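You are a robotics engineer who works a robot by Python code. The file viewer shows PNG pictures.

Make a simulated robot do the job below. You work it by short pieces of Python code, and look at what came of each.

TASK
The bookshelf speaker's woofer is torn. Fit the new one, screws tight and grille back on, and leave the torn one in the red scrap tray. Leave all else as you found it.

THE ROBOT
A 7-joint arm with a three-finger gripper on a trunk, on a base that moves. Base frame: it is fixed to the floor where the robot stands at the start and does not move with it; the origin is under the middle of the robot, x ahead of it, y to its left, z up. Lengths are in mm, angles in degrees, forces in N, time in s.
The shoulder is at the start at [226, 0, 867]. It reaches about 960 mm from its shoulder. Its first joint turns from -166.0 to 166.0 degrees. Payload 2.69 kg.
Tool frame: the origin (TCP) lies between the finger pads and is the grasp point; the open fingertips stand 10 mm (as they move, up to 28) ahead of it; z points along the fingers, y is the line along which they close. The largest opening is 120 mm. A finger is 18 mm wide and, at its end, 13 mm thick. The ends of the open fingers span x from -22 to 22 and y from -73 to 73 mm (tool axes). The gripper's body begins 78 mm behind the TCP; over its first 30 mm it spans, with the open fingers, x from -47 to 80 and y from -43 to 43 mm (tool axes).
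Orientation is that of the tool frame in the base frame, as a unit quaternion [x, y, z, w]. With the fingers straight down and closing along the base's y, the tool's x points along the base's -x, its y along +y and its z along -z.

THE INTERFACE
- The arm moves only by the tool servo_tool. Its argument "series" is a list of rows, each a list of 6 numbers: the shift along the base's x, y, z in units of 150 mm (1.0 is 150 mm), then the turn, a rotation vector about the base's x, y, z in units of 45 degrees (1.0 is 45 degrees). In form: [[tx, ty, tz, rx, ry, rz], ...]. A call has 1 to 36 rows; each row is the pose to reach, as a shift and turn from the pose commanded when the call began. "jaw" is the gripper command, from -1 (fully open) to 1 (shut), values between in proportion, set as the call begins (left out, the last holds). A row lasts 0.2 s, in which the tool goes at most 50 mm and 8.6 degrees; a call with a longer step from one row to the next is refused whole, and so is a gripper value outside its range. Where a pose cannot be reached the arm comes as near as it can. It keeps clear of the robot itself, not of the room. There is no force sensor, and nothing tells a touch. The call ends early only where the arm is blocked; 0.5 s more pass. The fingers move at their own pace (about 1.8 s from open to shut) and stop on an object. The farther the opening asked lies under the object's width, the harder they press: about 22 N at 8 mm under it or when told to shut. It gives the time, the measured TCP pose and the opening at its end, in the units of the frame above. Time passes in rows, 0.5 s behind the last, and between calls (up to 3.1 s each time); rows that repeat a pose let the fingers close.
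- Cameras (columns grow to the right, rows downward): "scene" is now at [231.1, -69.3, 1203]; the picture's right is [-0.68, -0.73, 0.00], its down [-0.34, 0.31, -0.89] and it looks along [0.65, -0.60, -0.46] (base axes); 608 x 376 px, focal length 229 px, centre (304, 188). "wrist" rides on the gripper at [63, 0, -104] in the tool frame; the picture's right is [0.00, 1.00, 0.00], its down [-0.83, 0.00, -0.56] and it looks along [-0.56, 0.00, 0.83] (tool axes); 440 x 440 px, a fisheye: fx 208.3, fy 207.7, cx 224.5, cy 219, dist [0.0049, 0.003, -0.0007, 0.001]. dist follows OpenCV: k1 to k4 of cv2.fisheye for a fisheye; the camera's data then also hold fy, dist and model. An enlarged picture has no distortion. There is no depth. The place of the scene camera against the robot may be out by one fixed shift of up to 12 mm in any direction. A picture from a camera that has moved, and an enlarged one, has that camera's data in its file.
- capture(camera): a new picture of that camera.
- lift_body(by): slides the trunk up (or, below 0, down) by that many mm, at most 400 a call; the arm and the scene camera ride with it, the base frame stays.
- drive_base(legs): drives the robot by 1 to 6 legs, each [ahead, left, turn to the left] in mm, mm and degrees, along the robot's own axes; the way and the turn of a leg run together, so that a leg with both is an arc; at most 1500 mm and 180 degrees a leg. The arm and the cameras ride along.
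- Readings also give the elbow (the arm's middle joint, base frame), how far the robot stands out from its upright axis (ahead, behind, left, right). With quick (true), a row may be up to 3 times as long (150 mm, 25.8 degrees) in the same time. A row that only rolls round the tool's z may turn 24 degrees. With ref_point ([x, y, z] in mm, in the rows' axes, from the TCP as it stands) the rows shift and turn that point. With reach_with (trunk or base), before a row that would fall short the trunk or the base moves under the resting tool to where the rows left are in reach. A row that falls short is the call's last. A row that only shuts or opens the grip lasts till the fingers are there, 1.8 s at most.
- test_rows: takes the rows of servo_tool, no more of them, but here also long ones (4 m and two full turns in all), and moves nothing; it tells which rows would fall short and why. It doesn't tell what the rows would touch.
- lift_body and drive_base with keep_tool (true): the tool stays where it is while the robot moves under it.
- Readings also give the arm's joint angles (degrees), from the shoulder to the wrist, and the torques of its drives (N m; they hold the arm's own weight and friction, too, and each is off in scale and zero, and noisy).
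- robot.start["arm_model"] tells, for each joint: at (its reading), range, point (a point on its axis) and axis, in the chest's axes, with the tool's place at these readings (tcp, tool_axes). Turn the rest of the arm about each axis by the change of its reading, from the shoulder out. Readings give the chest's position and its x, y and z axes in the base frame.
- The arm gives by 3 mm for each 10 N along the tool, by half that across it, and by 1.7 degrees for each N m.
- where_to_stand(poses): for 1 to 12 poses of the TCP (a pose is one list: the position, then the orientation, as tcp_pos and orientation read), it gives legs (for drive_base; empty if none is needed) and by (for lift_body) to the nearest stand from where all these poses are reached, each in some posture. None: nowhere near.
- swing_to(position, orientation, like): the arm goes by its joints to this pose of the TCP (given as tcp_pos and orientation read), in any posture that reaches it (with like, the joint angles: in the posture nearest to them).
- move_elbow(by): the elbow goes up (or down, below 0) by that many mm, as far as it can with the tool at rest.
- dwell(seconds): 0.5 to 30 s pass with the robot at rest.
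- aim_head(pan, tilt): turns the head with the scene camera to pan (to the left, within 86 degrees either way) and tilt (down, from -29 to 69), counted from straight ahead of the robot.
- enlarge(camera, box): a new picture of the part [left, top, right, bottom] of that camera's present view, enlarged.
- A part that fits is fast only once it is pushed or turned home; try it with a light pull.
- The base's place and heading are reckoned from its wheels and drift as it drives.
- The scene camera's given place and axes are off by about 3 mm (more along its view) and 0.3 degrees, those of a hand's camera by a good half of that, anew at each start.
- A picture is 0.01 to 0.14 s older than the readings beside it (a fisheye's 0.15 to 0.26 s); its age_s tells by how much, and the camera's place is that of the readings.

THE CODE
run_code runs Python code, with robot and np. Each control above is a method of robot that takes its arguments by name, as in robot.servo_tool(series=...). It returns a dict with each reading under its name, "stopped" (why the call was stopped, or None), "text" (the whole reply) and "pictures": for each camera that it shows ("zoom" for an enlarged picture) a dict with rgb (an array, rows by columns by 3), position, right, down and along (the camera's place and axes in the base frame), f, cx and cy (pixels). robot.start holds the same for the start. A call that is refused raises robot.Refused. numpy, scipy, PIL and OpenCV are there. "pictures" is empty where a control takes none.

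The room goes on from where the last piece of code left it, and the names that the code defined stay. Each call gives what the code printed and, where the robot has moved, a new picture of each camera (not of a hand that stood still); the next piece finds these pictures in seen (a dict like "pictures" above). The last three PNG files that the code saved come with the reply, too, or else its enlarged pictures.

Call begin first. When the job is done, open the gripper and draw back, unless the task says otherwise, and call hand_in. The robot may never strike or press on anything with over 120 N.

Request:
begin()

```text
The code runs in /workdir/runs/start0.
time_s: 0.0
tcp_pos: [573.1, 15.4, 1020.7]
orientation: [0.001, 1.0, 0.0, 0.001]
grip_width: 119.9
joint angles: [-66.6, 122.9, 52.1, 98.9, 47.1, 115.2, 126.1]
joint torques: [0.53, 12.64, -6.06, -4.57, 0.0, 0.07, -0.02]
elbow: [365.9, 255.5, 1082.4]
trunk travel left (down, up): [-444.0, 169.0]
robot x, y, heading: [-1.2, 3.7, -0.0]
stands out: [625.0, 306.0, 328.0, 306.0]
chest position: [125.6, 0.4, 867.8]
chest axes: [[1.0, 0.0, 0.0], [0.0, 1.0, 0.0], [0.0, 0.0, 1.0]]
head pan, tilt: [-42.7, 27.2]
at 0 s; pictures: scene, wrist
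```

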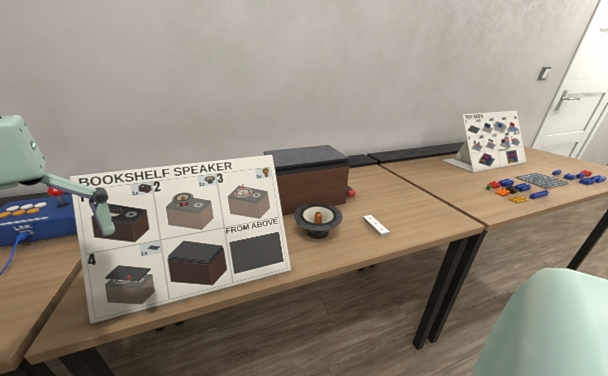

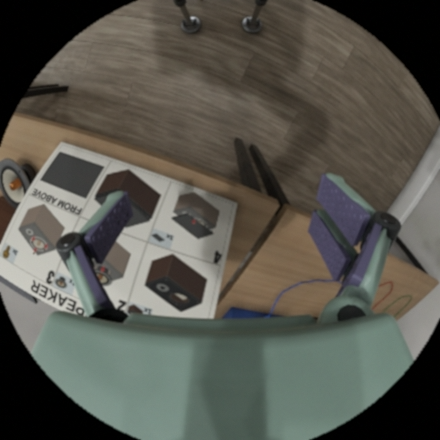

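```python
from PIL import Image
import cv2, json
print({k:(v if k!='pictures' else list(v)) for k,v in robot.start.items()})
def save(p,name,scale=1):
    im=Image.fromarray(p['rgb'] if isinstance(p,dict) else p)
    if scale!=1: im=im.resize((int(im.width*scale),int(im.height*scale)),Image.LANCZOS)
    im.save(name)
r=robot.enlarge(camera='scene',box=[65,150,185,245]); z=r['pictures']['zoom']; print(z['rgb'].shape, {k:v for k,v in z.items() if k!='rgb'}); save(z,'a.png')
r=robot.enlarge(camera='scene',box=[150,150,290,245]); save(r['pictures']['zoom'],'b.png')
r=robot.enlarge(camera='scene',box=[80,225,290,330]); save(r['pictures']['zoom'],'c.png')
```

```text
{'stopped': None, 'text': 'time_s: 0.0\ntcp_pos: [573.1, 15.4, 1020.7]\norientation: [0.001, 1.0, 0.0, 0.001]\ngrip_width: 119.9\njoint angles: [-66.6, 122.9, 52.1, 98.9, 47.1, 115.2, 126.1]\njoint torques: [0.53, 12.64, -6.06, -4.57, 0.0, 0.07, -0.02]\nelbow: [365.9, 255.5, 1082.4]\ntrunk travel left (down, up): [-444.0, 169.0]\nrobot x, y, heading: [-1.2, 3.7, -0.0]\nstands out: [625.0, 306.0, 328.0, 306.0]\nchest position: [125.6, 0.4, 867.8]\nchest axes: [[1.0, 0.0, 0.0], [0.0, 1.0, 0.0], [0.0, 0.0, 1.0]]\nhead pan, tilt: [-42.7, 27.2]', 'time_s': 0.0, 'tcp_pos': [573.1, 15.4, 1020.7], 'orientation': [0.001, 1.0, 0.0, 0.001], 'grip_width': 119.9, 'joint angles': [-66.6, 122.9, 52.1, 98.9, 47.1, 115.2, 126.1], 'joint torques': [0.53, 12.64, -6.06, -4.57, 0.0, 0.07, -0.02], 'elbow': [365.9, 255.5, 1082.4], 'trunk travel left (down, up)': [-444.0, 169.0], 'robot x, y, heading': [-1.2, 3.7, -0.0], 'stands out': [625.0, 306.0, 328.0, 306.0], 'chest position': [125.6, 0.4, 867.8], 'chest axes': [[1.0, 0.0, 0.0], [0.0, 1.0, 0.0], [0.0, 0.0, 1.0]], 'head pan, tilt': [-42.7, 27.2], 'pictures': ['scene', 'wrist'], 'arm_model':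 {'at': [-66.56, 122.91, 52.11, 98.87, 47.07, 115.16, 126.1], 'range': [[-164.0, 164.0], [-66.0, 124.0], [-147.0, 147.0], [2.0, 147.0], [-164.0, 164.0], [-115.0, 115.0], [-172.0, 172.0]], 'point': [[100.0, 0.0, 100.0], [100.0, 0.0, 0.0], [136.1, 83.2, 58.7], [241.1, 255.4, 213.8], [317.3, 194.6, 284.6], [447.7, 15.6, 388.8], [447.8, 15.6, 318.8]], 'axis': [[0.0, 0.0, -1.0], [0.9175, -0.3977, 0.0], [0.3339, 0.7703, 0.5433], [0.734, 0.1492, -0.6625], [0.5328, -0.7314, 0.4257], [0.8082, 0.5889, 0.0], [0.0003, -0.0004, -1.0]], 'slides': [False, False, False, False, False, False, False], 'tcp': [447.8, 15.5, 153.4], 'tool_axes': [[-1.0, 0.0004, -0.0003], [0.0004, 1.0, -0.0004], [0.0003, -0.0004, -1.0]]}}
(376, 608, 3) {'position': array([ 231.1,  -69.3, 1203. ]), 'right': array([-0.6785, -0.7346,  0.    ]), 'down': array([-0.3353,  0.3097, -0.8898]), 'along': array([ 0.6536, -0.6037, -0.4564]), 'f': 907.0, 'cx': 1012.5, 'cy': 150.4, 'age_s': 0.046}
at 0 s; pictures: a.png, b.png, c.png
```

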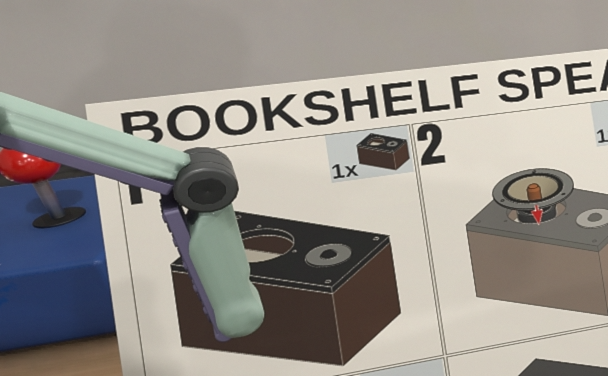

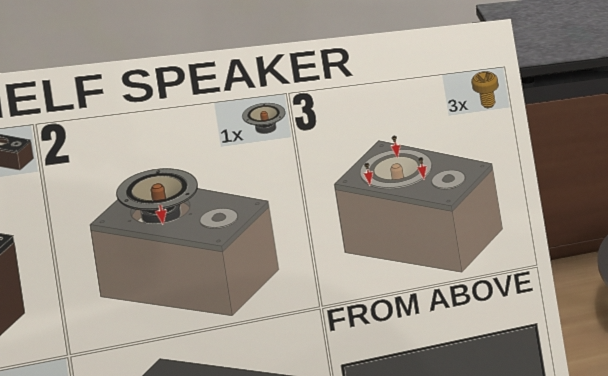

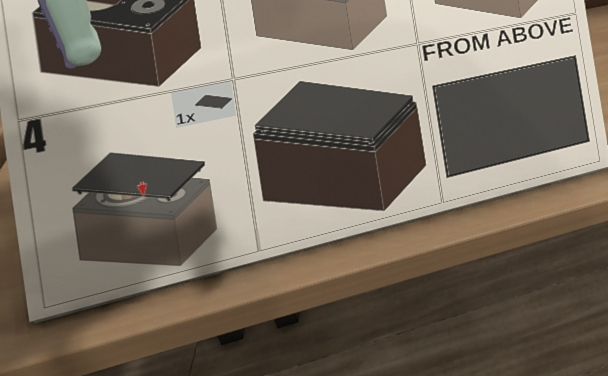

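```python
r=robot.enlarge(camera='scene',box=[255,135,405,245]); save(r['pictures']['zoom'],'a.png',1.5)
r=robot.enlarge(camera='scene',box=[285,180,395,245]); save(r['pictures']['zoom'],'b.png',1.5)
r=robot.enlarge(camera='scene',box=[430,100,608,220]); save(r['pictures']['zoom'],'c.png',1.5)
```

```text
at 0 s; pictures: a.png, b.png, c.png
```

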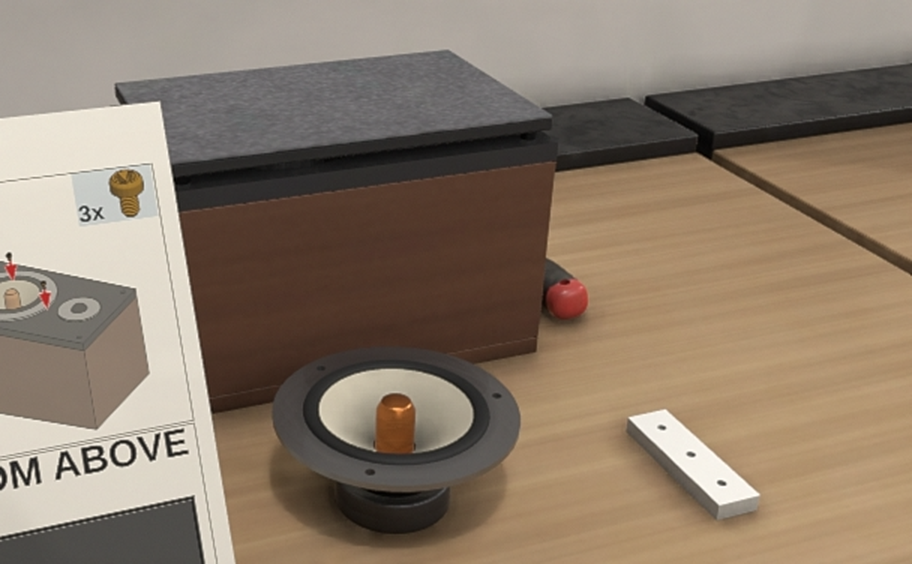

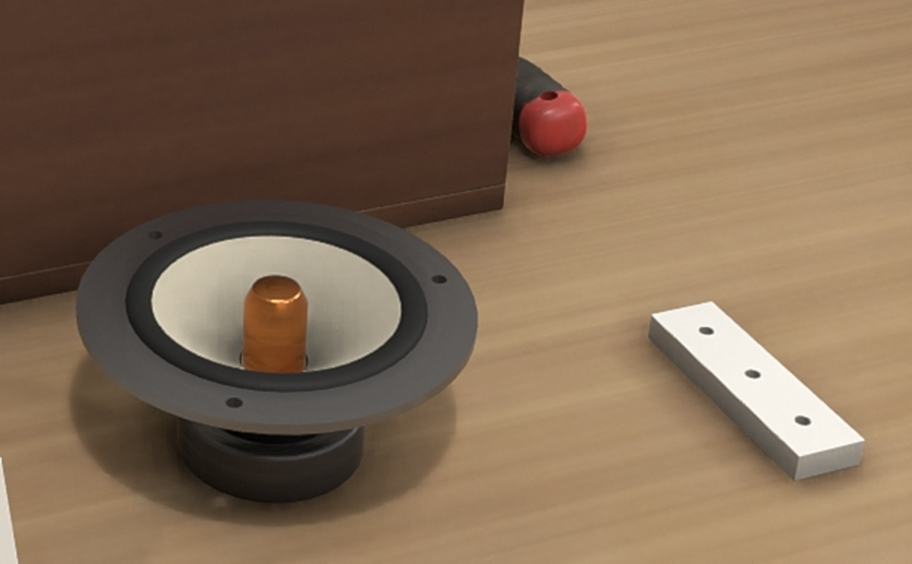

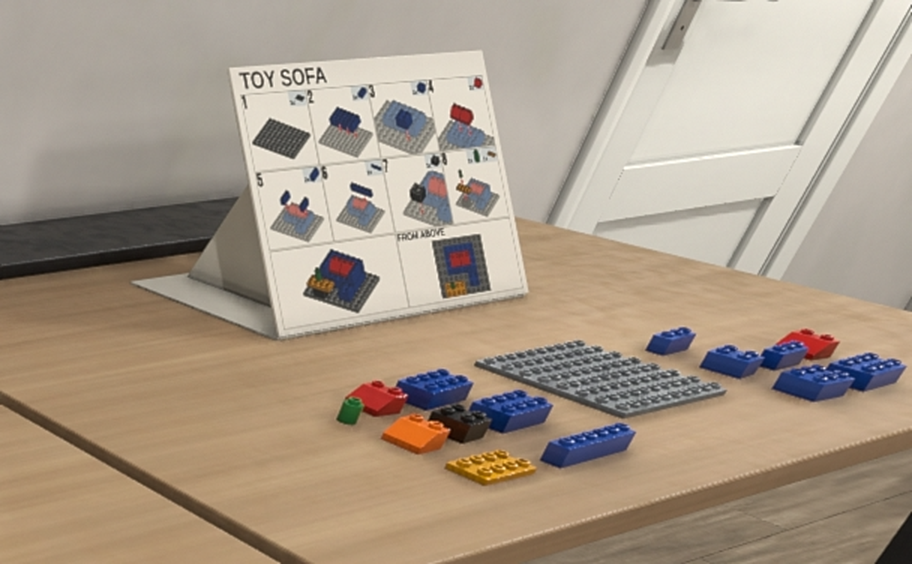

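```python
ims=[]
for pan,tilt in [(-80,30),(-40,55),(20,35),(75,30)]:
    r=robot.aim_head(pan=pan,tilt=tilt)
    p=r['pictures'].get('scene') or robot.capture(camera='scene')['pictures']['scene']
    ims.append(p['rgb'])
print(r['text'])
save(np.vstack([np.hstack(ims[:2]),np.hstack(ims[2:])]),'a.png',1.3)
r=robot.aim_head(pan=-42,tilt=30)
```

```text
time_s: 6.2
tcp_pos: [573.1, 15.4, 1020.7]
orientation: [0.001, 1.0, 0.0, 0.001]
grip_width: 119.9
joint angles: [-66.6, 122.9, 52.1, 98.9, 47.1, 115.2, 126.1]
joint torques: [0.35, 12.62, -6.29, -4.7, -0.01, 0.08, -0.04]
elbow: [365.9, 255.5, 1082.4]
trunk travel left (down, up): [-444.0, 169.0]
robot x, y, heading: [-1.2, 3.7, -0.0]
stands out: [625.0, 306.0, 328.0, 306.0]
chest position: [125.6, 0.4, 867.8]
chest axes: [[1.0, 0.0, 0.0], [0.0, 1.0, 0.0], [0.0, 0.0, 1.0]]
head pan, tilt: [74.9, 30.0]
at 9 s; pictures: scene, wrist, a.png
```

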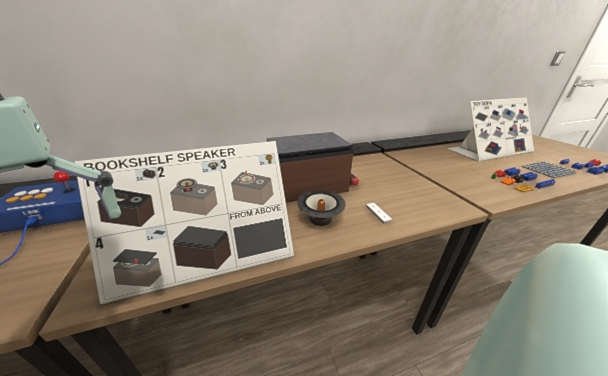

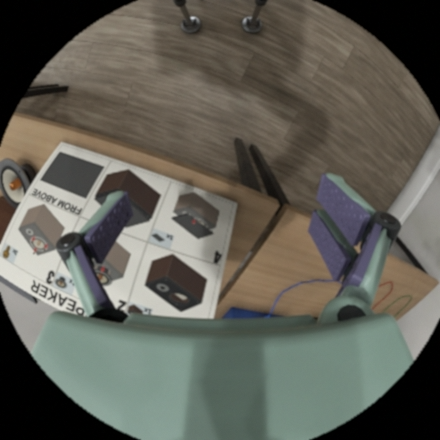

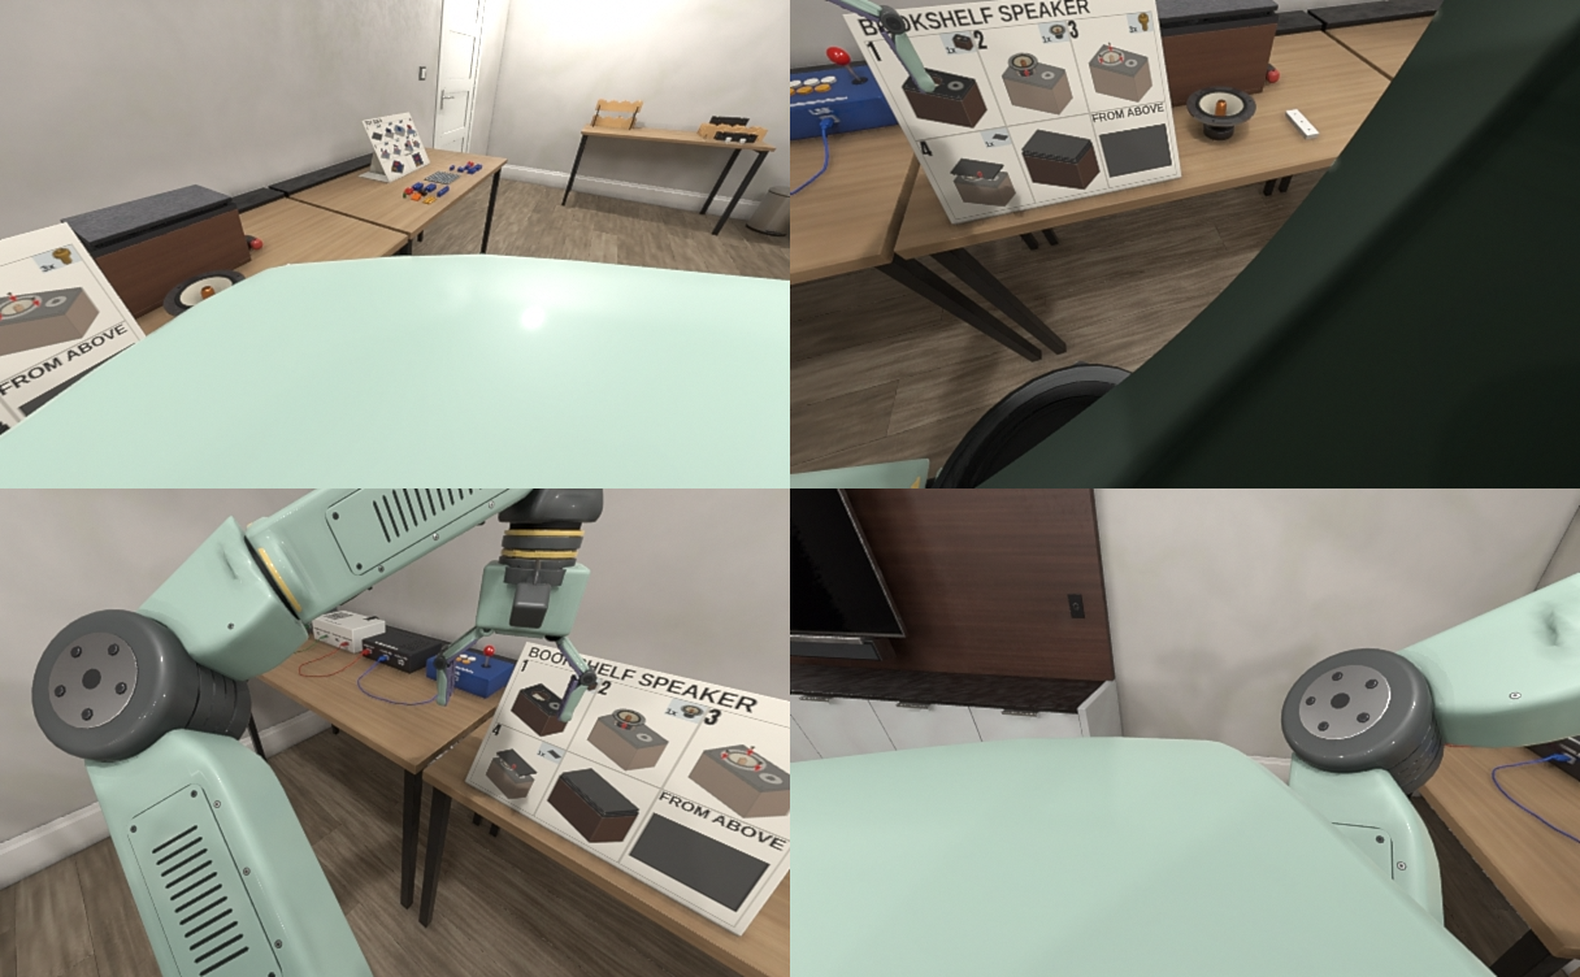

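```python
from scipy.spatial.transform import Rotation as Rot
np.set_printoptions(precision=2,suppress=True,linewidth=160)
print({k:v for k,v in seen['wrist'].items() if k!='rgb'})
def ray(p,u,v):
    if 'dist' in p and p.get('model','')!='' and p.get('dist') is not None and 'fish' in str(p.get('model')):
        K=np.array([[p['f'],0,p['cx']],[0,p.get('fy',p['f']),p['cy']],[0,0,1]],float)
        x=(u-p['cx'])/p['f']; y=(v-p['cy'])/p.get('fy',p['f'])
        td=np.hypot(x,y); k=p['dist']; th=td
        for _ in range(20):
            th=td/(1+k[0]*th**2+k[1]*th**4+k[2]*th**6+k[3]*th**8)
        s=np.sin(th)/max(td,1e-9)
        d=x*s*np.array(p['right'])+y*s*np.array(p['down'])+np.cos(th)*np.array(p['along'])
    else:
        d=(u-p['cx'])/p['f']*np.array(p['right'])+(v-p['cy'])/p.get('fy',p['f'])*np.array(p['down'])+np.array(p['along'])
    return np.array(p['position'],float), d/np.linalg.norm(d)
def proj(p,X):
    d=np.array(X,float)-p['position']
    x=d@p['right']; y=d@p['down']; z=d@p['along']
    if p.get('dist') is not None and 'fish' in str(p.get('model')):
        r=np.hypot(x,y); th=np.arctan2(r,z); k=p['dist']
        td=th*(1+k[0]*th**2+k[1]*th**4+k[2]*th**6+k[3]*th**8)
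        return np.stack([p['cx']+p['f']*td*x/r,p['cy']+p.get('fy',p['f'])*td*y/r],-1)
    return np.stack([p['cx']+p['f']*x/z,p['cy']+p.get('fy',p['f'])*y/z],-1)
def onz(p,u,v,z):
    o,d=ray(p,u,v); return o+d*(z-o[2])/d[2]
def tri(obs):
    A=np.zeros((3,3));b=np.zeros(3);rs=[]
    for p,u,v in obs:
        o,d=ray(p,u,v); M=np.eye(3)-np.outer(d,d); A+=M;b+=M@o; rs.append((o,M))
    X=np.linalg.solve(A,b)
    return X,np.array([np.linalg.norm(M@(X-o)) for o,M in rs])
def zoom(cam,box): return robot.enlarge(camera=cam,box=[int(round(b)) for b in box])['pictures']['zoom']
def cap(cam): return robot.capture(camera=cam)['pictures'][cam]
s0=cap('scene'); z0=zoom('scene',[255,120,405,230])
r=robot.lift_body(by=165); print(r['text'])
s1=cap('scene'); z1=zoom('scene',[255,155,405,265])
save(z0,'a.png',1.5); save(z1,'b.png',1.5)
```

```text
{'position': array([ 511.2,   16.1, 1123.6]), 'right': array([-0.,  1., -0.]), 'down': array([0.83, 0.  , 0.56]), 'along': array([ 0.56,  0.  , -0.83]), 'f': 208.3, 'cx': 224.5, 'cy': 219.0, 'fy': 207.7, 'dist': array([ 0.,  0., -0.,  0.]), 'model': 'fisheye', 'age_s': 0.2}
time_s: 11.1
tcp_pos: [574.9, 15.6, 1185.4]
orientation: [0.001, 1.0, 0.0, 0.001]
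grip_width: 119.9
joint angles: [-66.4, 123.0, 52.0, 98.6, 47.1, 115.4, 126.1]
joint torques: [0.95, 13.14, -6.54, -4.99, -0.09, 0.1, 0.03]
elbow: [365.9, 256.8, 1245.8]
trunk travel left (down, up): [-609.0, 4.0]
robot x, y, heading: [-1.2, 3.7, -0.0]
stands out: [625.0, 306.0, 327.0, 306.0]
chest position: [127.1, -0.2, 1030.0]
chest axes: [[1.0, 0.0, -0.0003], [0.0, 1.0, 0.0], [0.0003, 0.0, 1.0]]
head pan, tilt: [-42.0, 30.0]
at 11 s; pictures: scene, wrist, a.png, b.png
```

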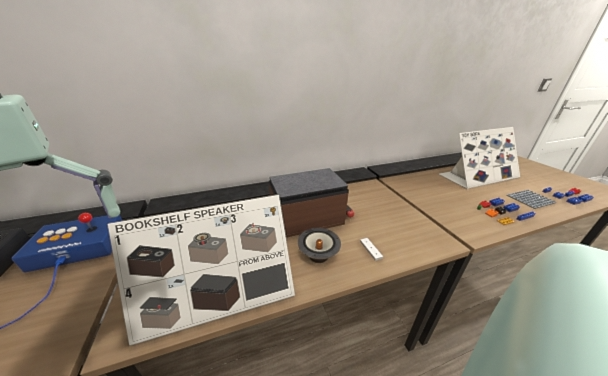

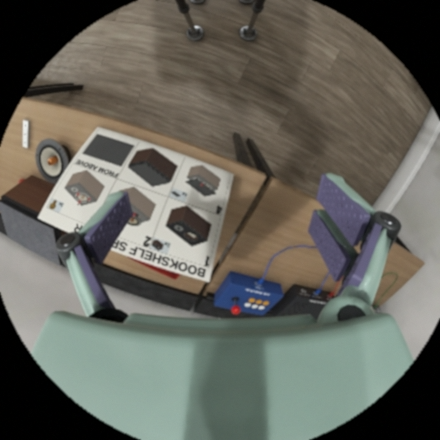

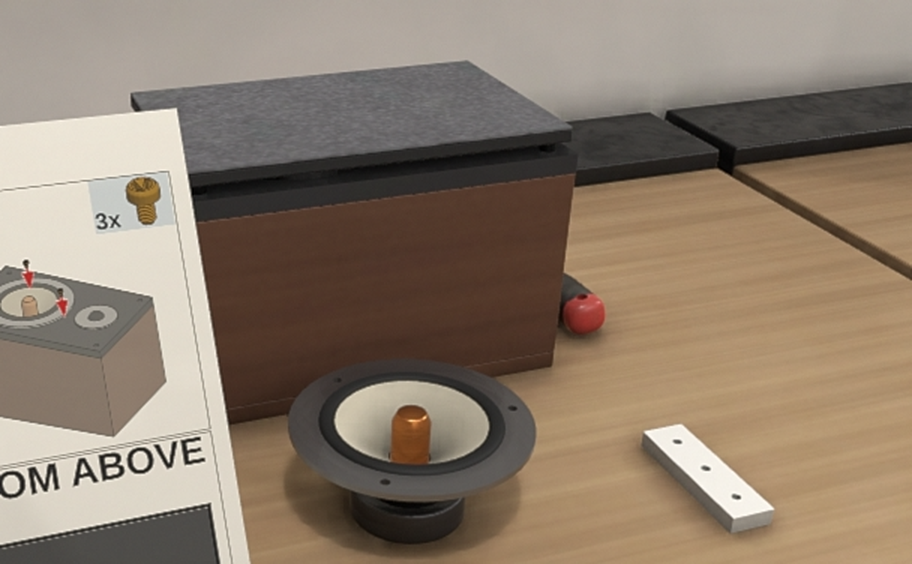

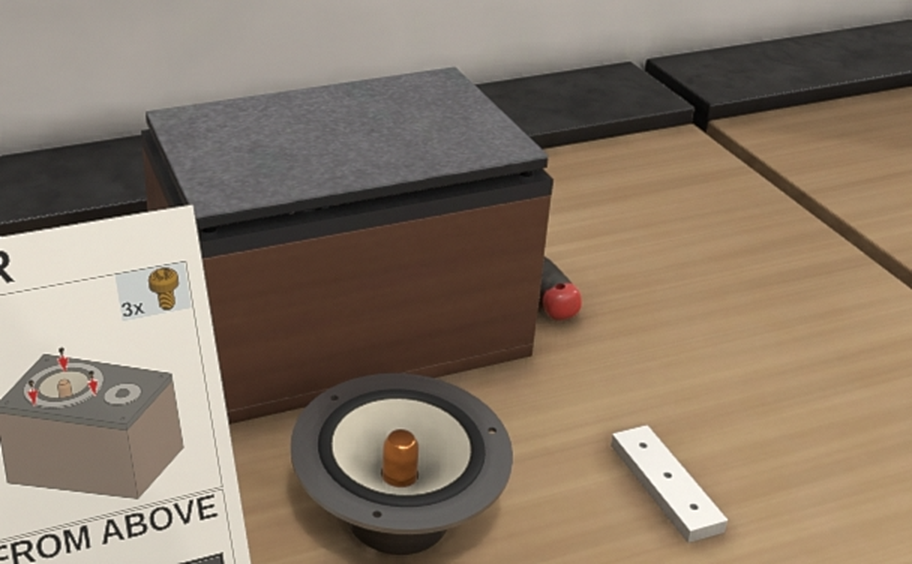

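```python
def T2(a,b): 
    X,e=tri([(z0,a[0]/1.5,a[1]/1.5),(z1,b[0]/1.5,b[1]/1.5)]); return X,e
for n,a,b in [('cab bottom',(552,365),(532,355)),('grille FR',(571,125),(547,154)),('grille BR',(468,62),(457,68)),('grille BL',(132,93),(147,112)),('card TR',(177,109),(192,206)),('hole w',(514,408),(492,430)),('hole w2',(385,482),(377,514)),('hole w3',(338,380),(334,398)),('blk mid',(706,468),(668,475)),('table corner',(718,169),(693,125))]:
    print(n,*T2(a,b))
for uv in [(80,372),(470,250),(377,180)]:
    print(onz(s1,*uv,750))
print(s1['position'])
```

```text
cab bottom [ 681.71 -704.85  744.94] [0.37 0.37]
grille FR [ 689.29 -705.9   930.94] [0.48 0.48]
grille BR [ 840.89 -771.8   928.52] [0.18 0.18]
grille BL [ 945.31 -522.04  931.67] [0.65 0.65]
card TR [ 703.26 -393.09 1008.36] [0.84 0.84]
hole w [ 600.62 -555.1   810.08] [0.91 0.91]
hole w2 [ 599.22 -444.43  809.8 ] [0.41 0.41]
hole w3 [ 696.41 -497.82  809.76] [0.94 0.94]
blk mid [ 523.52 -660.41  755.89] [0.3 0.3]
table corner [  824.02 -1163.5    741.15] [0.49 0.49]
[741.67 144.77 750.  ]
[ 280.53 -922.23  750.  ]
[  808.88 -1144.21   750.  ]
[ 231.3  -67.4 1360.5]
at 11 s; pictures: none, as the robot has not moved
```

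```python
r=robot.drive_base(legs=[[0,0,-23.4],[230,-210,0]]); print(r['text'])
r=robot.aim_head(pan=0,tilt=40)
```

```text
time_s: 14.9
tcp_pos: [651.0, -490.9, 1185.1]
orientation: [0.203, 0.979, 0.0, 0.0]
grip_width: 119.9
joint angles: [-66.4, 123.0, 52.0, 98.4, 47.0, 115.5, 126.1]
joint torques: [0.62, 12.28, -6.11, -4.63, -0.04, 0.1, 0.0]
elbow: [558.2, -190.0, 1245.4]
trunk travel left (down, up): [-607.0, 6.0]
robot x, y, heading: [119.4, -279.8, -23.7]
stands out: [625.0, 306.0, 327.0, 306.0]
chest position: [234.5, -328.0, 1031.0]
chest axes: [[0.9179, -0.3969, -0.0002], [0.3969, 0.9179, 0.0002], [0.0001, -0.0002, 1.0]]
head pan, tilt: [-42.0, 30.0]
at 16 s; pictures: scene, wrist
```

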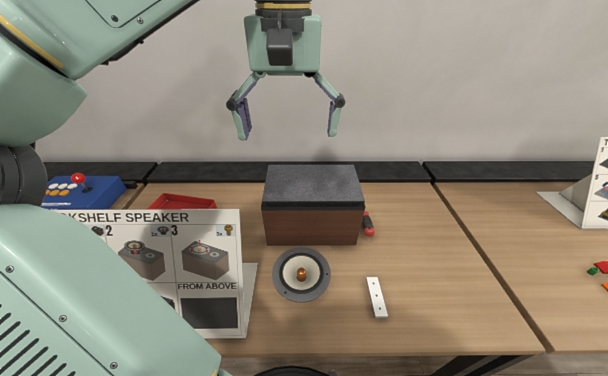

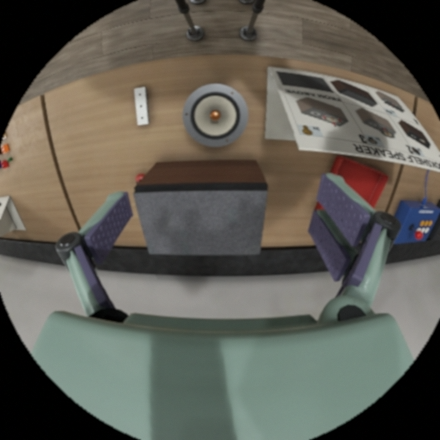

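```python
s2=cap('scene')
z2=zoom('scene',[250,150,400,250]); save(z2,'a.png',1.5)
z3=zoom('scene',[260,235,400,325]); save(z3,'b.png',1.5)
z4=zoom('wrist',[110,70,280,270]); save(z4,'c.png',2); print(z4['rgb'].shape,{k:v for k,v in z4.items() if k!='rgb'})
```

```text
(440, 440, 3) {'position': array([ 595.5, -466.1, 1288.5]), 'right': array([0.39, 0.92, 0.  ]), 'down': array([ 0.76, -0.33,  0.56]), 'along': array([ 0.51, -0.22, -0.83]), 'f': 344.6, 'cx': 294.2, 'cy': 343.4, 'age_s': 0.193}
at 16 s; pictures: a.png, b.png, c.png
```

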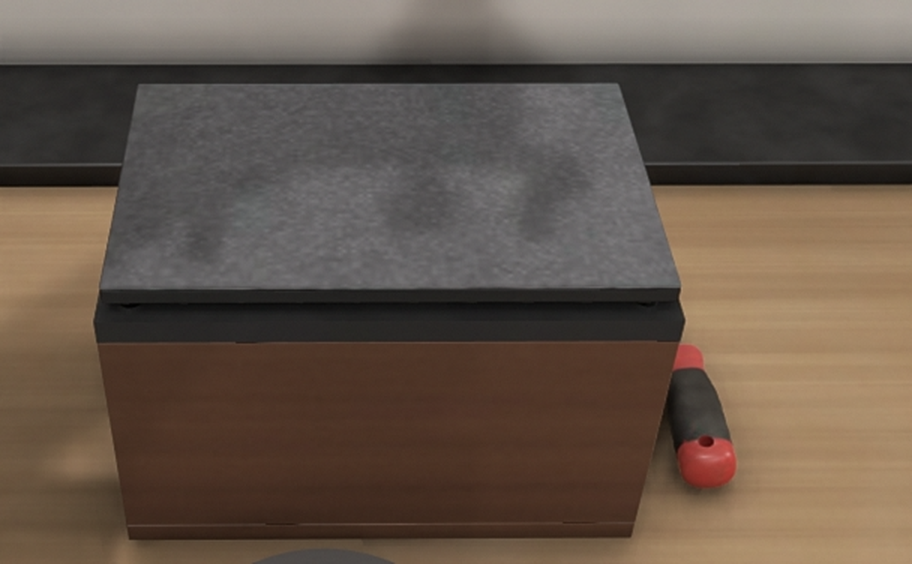

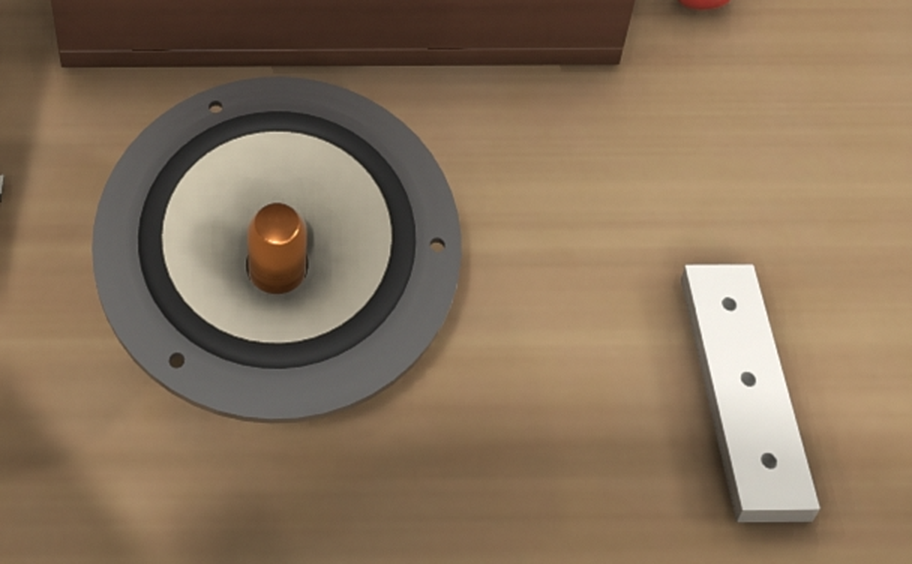

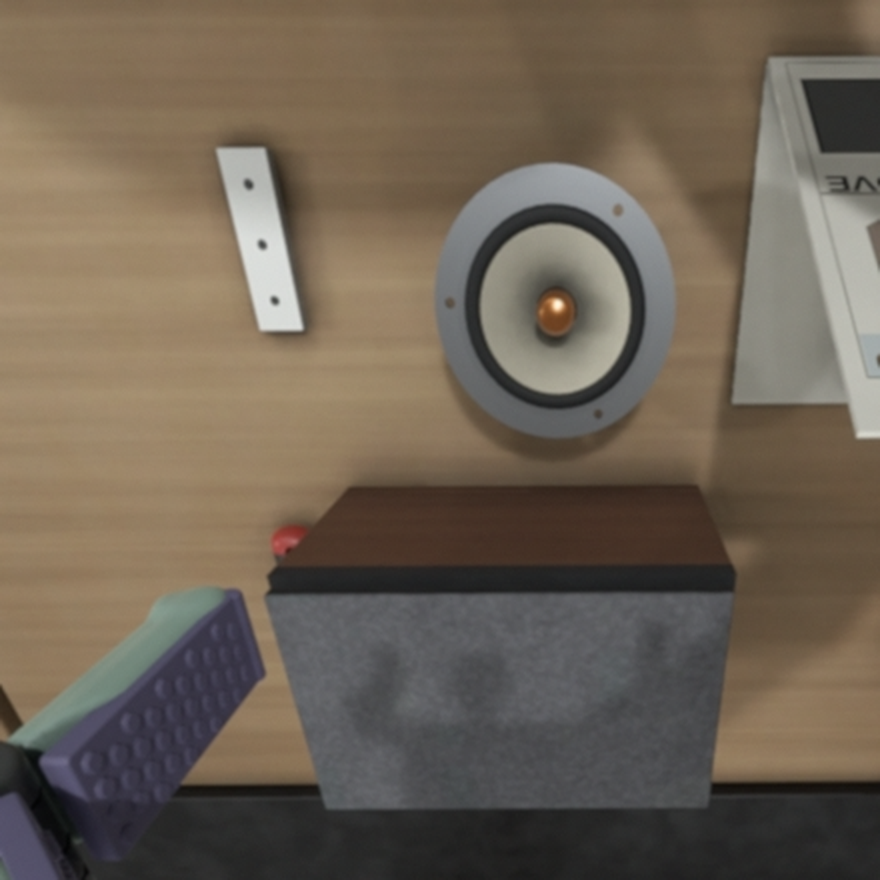

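```python
H=np.radians(-23.5)
RT=Rot.from_euler('z',H).as_matrix()   # table->base
def toT(X): return np.array(X,float)@RT
def toB(X): return np.array(X,float)@RT.T
def camT(p):
    q=dict(p)
    for k in ['position','right','down','along']: q[k]=toT(p[k])
    return q
_zoom=lambda cam,box: robot.enlarge(camera=cam,box=[int(round(b)) for b in box])['pictures']['zoom']
def zoom(cam,box): return camT(_zoom(cam,box))
def cap(cam): return camT(robot.capture(camera=cam)['pictures'][cam])
Z2,Z3,Z4,S2=map(camT,(z2,z3,z4,s2))
for n,a,b in [('grille FL',(100,289),(734,592)),('grille FR',(681,289),(268,593)),('grille BL',(138,84),(709,807)),('grille BR',(619,84),(327,808)),('cab FL bot',(129,539),(698,486)),('cab FR bot',(631,536),(350,487)),('baffle FL',(94,322),(735,573)),('baffle FR',(685,321),(268,576))]:
    print(n,*tri([(Z2,a[0]/1.5,a[1]/1.5),(Z4,b[0]/2,b[1]/2)]))
for n,a,b in [('h1',(437,245),(450,303)),('h2',(177,360),(618,210)),('h3',(216,106),(598,414)),('b1',(729,304),(275,300)),('b2',(748,379),(262,244)),('b3',(769,461),(249,184))]:
    print(n,*tri([(Z3,a[0]/1.5,a[1]/1.5),(Z4,b[0]/2,b[1]/2)]))
print(S2['position'])
for uv in [(300,355),(545,352),(432,183),(300,183)]: print(onz(S2,*uv,746))
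print(toT(r['chest position']),toT(r['tcp_pos']))
```

```text
grille FL [ 904.36 -101.7   933.71] [4.29 4.29]
grille FR [ 904.84 -367.04  935.62] [2.32 2.32]
grille BL [1069.59  -99.25  934.99] [3.81 3.81]
grille BR [1064.1  -364.31  941.24] [2.58 2.58]
cab FL bot [902.93 -96.6  745.68] [5.12 5.12]
cab FR bot [ 903.39 -372.31  750.37] [3.79 3.79]
baffle FL [900.67 -97.89 916.  ] [4.85 4.85]
baffle FR [ 902.04 -372.1   918.35] [3.23 3.23]
h1 [ 770.98 -268.8   812.14] [4.71 4.71]
h2 [ 724.14 -168.41  812.03] [4.81 4.81]
h3 [ 834.36 -178.26  812.84] [4.67 4.67]
b1 [ 774.36 -395.56  759.45] [4.26 4.26]
b2 [ 742.8  -396.16  759.15] [4.4 4.4]
b3 [ 711.51 -397.04  757.43] [4.26 4.26]
[ 470.36 -207.01 1343.5 ]
[ 618.45 -198.28  746.  ]
[ 624.12 -734.51  746.  ]
[1214.99 -739.7   746.  ]
[1214.78 -190.09  746.  ]
[ 346.01 -207.43 1031.  ] [ 792.88 -190.65 1185.2 ]
at 16 s; pictures: none, as the robot has not moved
```

```python
def Rz(a): return Rot.from_euler('z',a,degrees=True).as_matrix()
def Ry(a): return Rot.from_euler('y',a,degrees=True).as_matrix()
def Rx(a): return Rot.from_euler('x',a,degrees=True).as_matrix()
RD=np.diag([-1.,1,-1])
def down(yaw=0): return Rz(yaw)@RD
class S: pass
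st=S()
def upd(r):
    st.r=r; st.p=toT(r['tcp_pos']); st.R=RT.T@Rot.from_quat(r['orientation']).as_matrix(); st.w=r['grip_width']; st.q=np.array(r['joint angles']); st.tau=np.array(r['joint torques'])
    return r
def sync(r=None):
    upd(r or robot.dwell(seconds=0.5)); st.cp=st.p.copy(); st.cR=st.R.copy()
def show():
    e=Rot.from_matrix(st.R@st.cR.T).as_rotvec(degrees=True)
    print('t',st.r['time_s'],'p',st.p,'err',st.p-st.cp,'rerr',e,'w',st.w,'q',st.q,'stopped',st.r['stopped'])
def mkrows(poses,p0=None,R0=None):
    p0=st.cp if p0 is None else p0; R0=st.cR if R0 is None else R0
    rows=[]
    for p,R in poses:
        rows.append(list(toB(p-p0)/150)+list(toB(Rot.from_matrix(R@R0.T).as_rotvec(degrees=True))/45))
    return [[float(x) for x in r] for r in rows]
def interp(p0,R0,p1,R1,step,astep,ref=None):
    rv=Rot.from_matrix(R1@R0.T).as_rotvec()
    ref=np.zeros(3) if ref is None else np.array(ref,float)
    a=p0+R0@ref; b=p1+R1@ref
    n=max(1,int(np.ceil(max(np.linalg.norm(p1-p0)/step,(np.linalg.norm(b-a)+np.linalg.norm(rv)*np.linalg.norm(ref))/max(step,0.1) if np.any(ref) and step>20 else 0,np.degrees(np.linalg.norm(rv))/astep)-1e-6)))
    out=[]
    for i in range(1,n+1):
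        R=Rot.from_rotvec(rv*i/n).as_matrix()@R0
        out.append((a+(b-a)*i/n-R@ref,R))
    return out
def run(poses,jaw=None,**kw):
    i=0
    while i<len(poses):
        ch=[]
        for P in poses[i:i+36]:
            if ch and np.degrees(Rot.from_matrix(P[1]@st.cR.T).magnitude())>170: break
            ch.append(P)
        a=dict(series=mkrows(ch),**kw)
        if jaw is not None: a['jaw']=float(jaw)
        r=robot.servo_tool(**a); upd(r)
        st.cp,st.cR=np.array(ch[-1][0],float),ch[-1][1]
        if r['stopped']:
            print('STOPPED',r['stopped']); print(r['text']); st.cp=st.p.copy(); st.cR=st.R.copy(); raise RuntimeError('stopped')
        i+=len(ch)
    return r
def path(wps,step=35,astep=7,ref=None):
    p0,R0=st.cp,st.cR; out=[]
    for p,R in wps:
        p=p0 if p is None else np.array(p,float); R=R0 if R is None else R
        out+=interp(p0,R0,p,R,step,astep,ref); p0,R0=p,R
    return out
def go(p=None,R=None,step=35,astep=7,jaw=None,ref=None,hold=0,quiet=False,**kw):
    ps=path([(p,R)],step,astep,ref); ps+=[ps[-1]]*hold
    r=run(ps,jaw,**kw)
    if not quiet: show()
    return r
def via(wps,step=35,astep=7,jaw=None,**kw):
    r=run(path(wps,step,astep),jaw,**kw); show(); return r
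def rel(d,**kw): return go(st.cp+np.array(d,float),**kw)
def jw(w): return float(np.clip(1-2*w/120,-1,1))
def grip(w,n=1):
    r=run([(st.cp,st.cR)]*n,jaw=jw(w)); show(); return r
def test(wps):
    r=robot.test_rows(series=mkrows([(np.array(p,float),R) for p,R in wps])); print(r['text']); return r
def swing(p,R,like=None):
    a=dict(position=[float(x) for x in toB(p)],orientation=[float(x) for x in Rot.from_matrix(RT@R).as_quat()])
    if like is not None: a['like']=[float(x) for x in like]
    r=robot.swing_to(**a); upd(r); st.cp=np.array(p,float); st.cR=R; show(); return r
sync(); show()
test([([900,-450,1100],down(0))])
```

```text
t 16.9 p [ 792.88 -190.65 1185.2 ] err [0. 0. 0.] rerr [0. 0. 0.] w 119.9 q [-66.4 123.   52.   98.4  47.  115.5 126.1] stopped None
every row is in reach
at 17 s; pictures: scene, wrist
```

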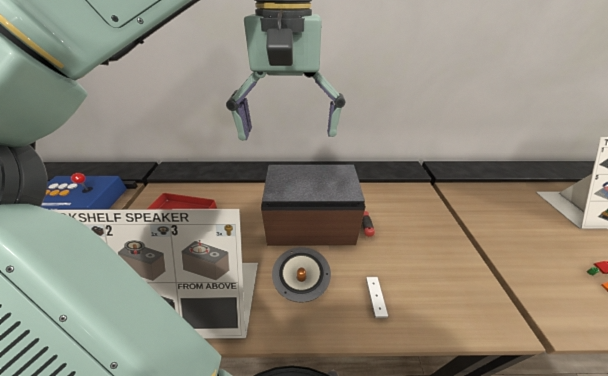

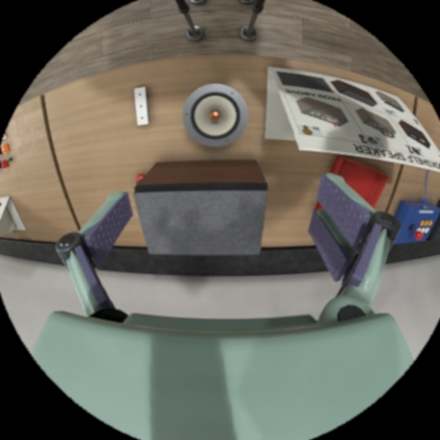

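```python
via([([900,-480,1150],down(0)),([930,-500,1000],down(0))])
w1=cap('wrist'); zz1=zoom('wrist',[180,100,380,300]); save(zz1,'a.png',2)
```

```text
t 20.2 p [ 930.69 -500.06 1003.7 ] err [ 0.69 -0.06  3.7 ] rerr [0.   0.   0.07] w 119.9 q [-10.7 112.1  84.8  78.1  69.2  99.2 110. ] stopped None
at 20 s; pictures: scene, wrist, a.png
```

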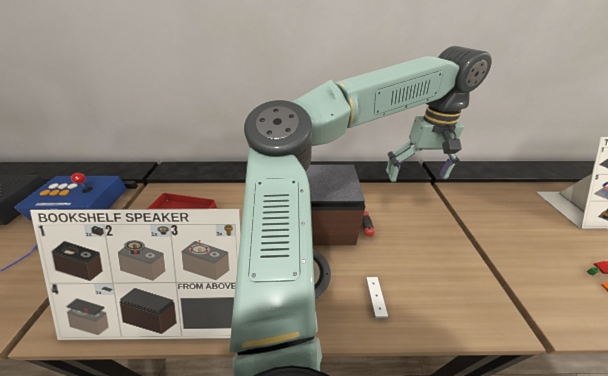

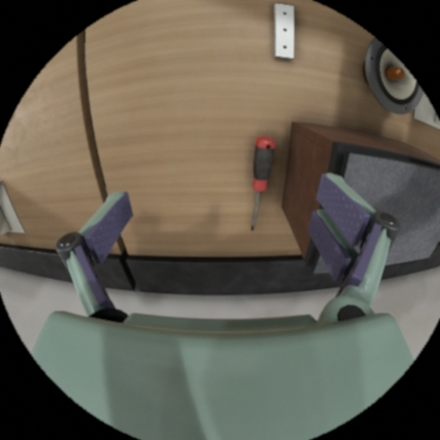

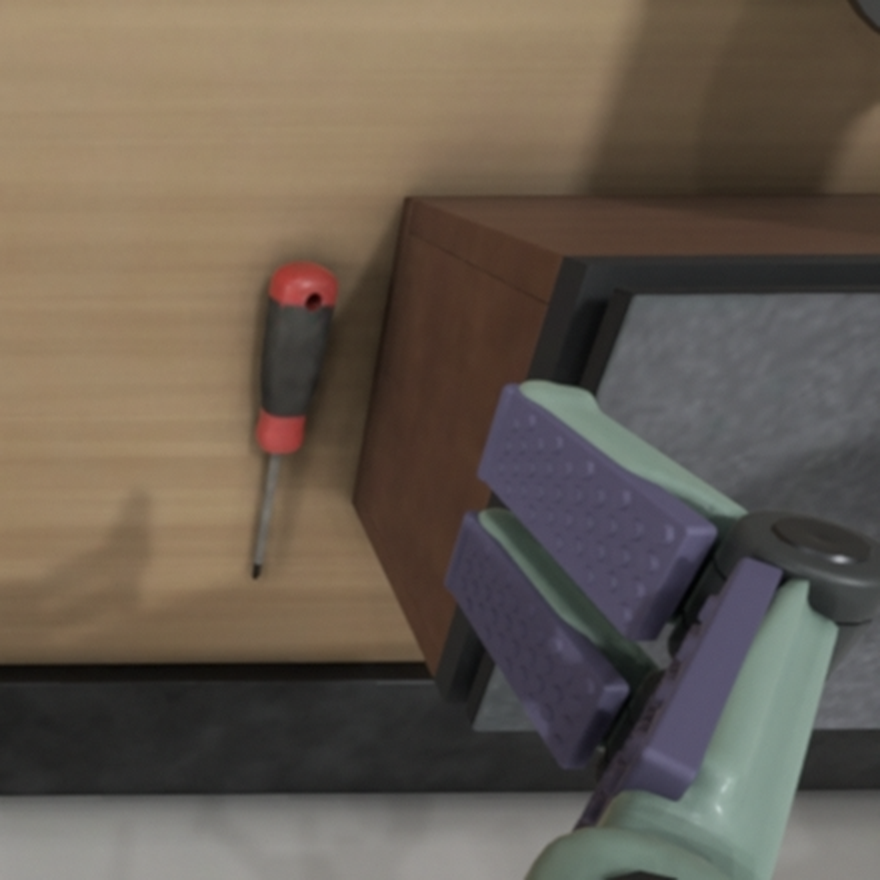

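```python
def Rt(yaw=0,tilt=0,roll=0): return Rz(yaw)@Ry(-tilt)@RD@Rz(roll)
test([([930,-520,1000],Rt(45,20)),([960,-470,905],Rt(90,50))])
via([([930,-520,1000],Rt(45,20)),([960,-500,950],Rt(90,50))])
go([960,-450,905],hold=2)
w2=cap('wrist'); zz2=zoom('wrist',[130,130,330,300]); save(zz2,'a.png',2)
```

```text
every row is in reach
t 23.8 p [ 958.61 -500.57  952.  ] err [-1.39 -0.57  2.  ] rerr [-1.75  0.43 -2.56] w 119.9 q [ 30.2 115.2 144.8  44.3  62.6 115.7  42.1] stopped None
t 24.8 p [ 959.03 -450.12  908.8 ] err [-0.97 -0.12  3.8 ] rerr [-1.85  0.37 -2.66] w 119.9 q [ 18.6 115.9 134.4  60.7  68.5 111.5  33.4] stopped None
at 25 s; pictures: scene, wrist, a.png
```

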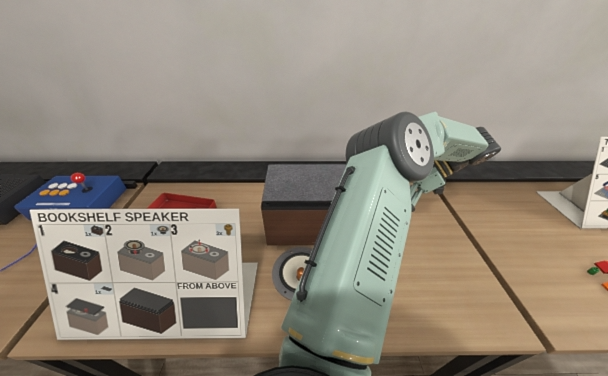

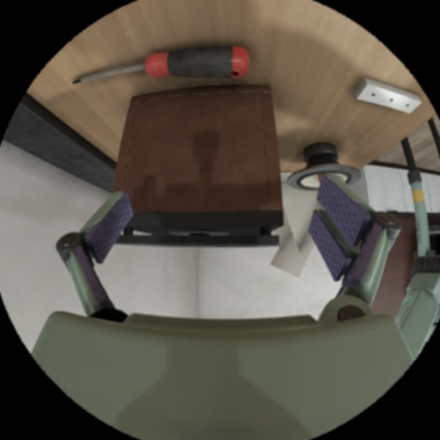

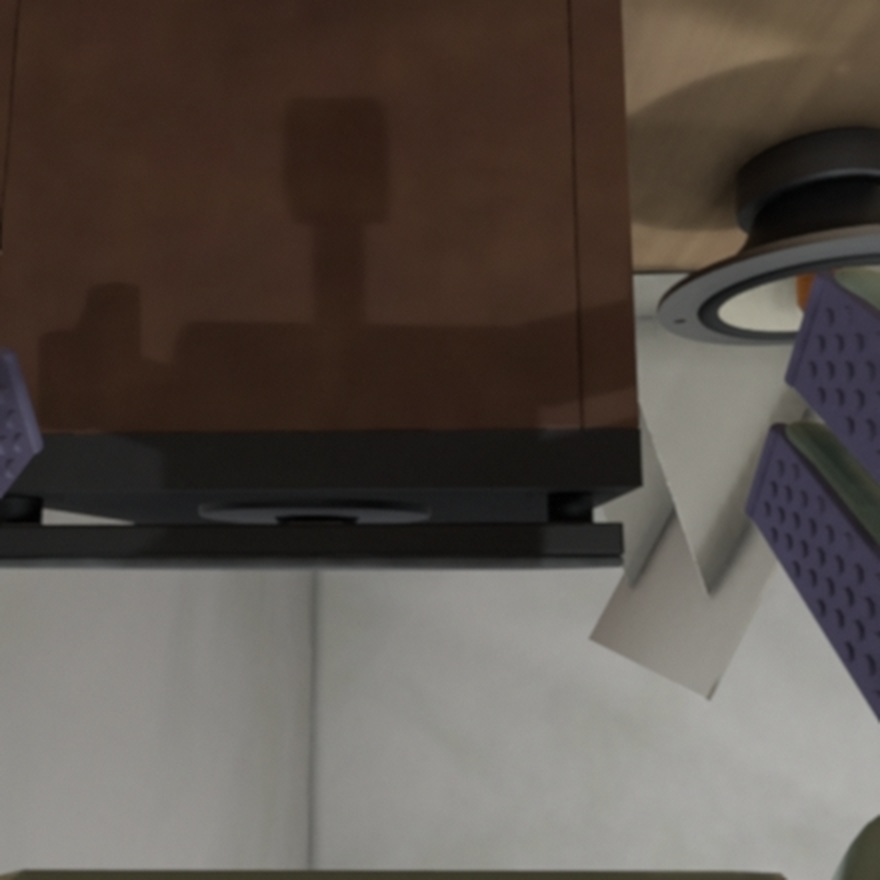

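```python
for n,uv in [('baffle bot',(600,429)),('baffle top',(600,487)),('gr bot',(600,523)),('gr top',(600,557)),('gr far',(600,567)),('gr F',(622,540)),('baf F',(641,470))]:
    o,d=ray(zz2,uv[0]/2,uv[1]/2); print(n,o+d*((-373 if 'baf' in n else -369)-o[1])/d[1])
print(zz2['position'])
sync()
via([([950,-500,960],None),([930,-500,1060],Rt(45,20)),([800,-300,1200],Rt(0,0))])
go([740,-207,1200],Rt(0,-15),hold=2,jaw=jw(30))
r=robot.aim_head(pan=0,tilt=25); upd(r)
s=cap('scene'); c=proj(s,st.p); print(c)
zf=zoom('scene',[c[0]-70,c[1]-55,c[0]+70,c[1]+35]); save(zf,'a.png',2)
```

```text
baffle bot [ 914.4  -373.    895.56]
baffle top [ 914.9  -373.    910.19]
gr bot [ 914.44 -369.    918.88]
gr top [ 914.74 -369.    927.37]
gr far [ 914.83 -369.    929.85]
gr F [ 909.13 -369.    923.15]
baf F [ 904.67 -373.    906.  ]
[ 953.08 -569.6   931.3 ]
t 29.5 p [ 804.31 -309.23 1189.1 ] err [  4.31  -9.23 -10.9 ] rerr [-0.39 -1.49  1.71] w 119.9 q [-45.5 123.7  54.4  95.1  50.  115.  108.6] stopped None
t 30.8 p [ 788.39 -287.15 1183.  ] err [ 48.39 -80.15 -17.  ] rerr [ -0.28 -12.64   1.65] w 29.2 q [-50.2 123.5  54.   96.6  45.4 115.4 110. ] stopped None
[355.33 212.02]
at 32 s; pictures: scene, wrist, a.png
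```

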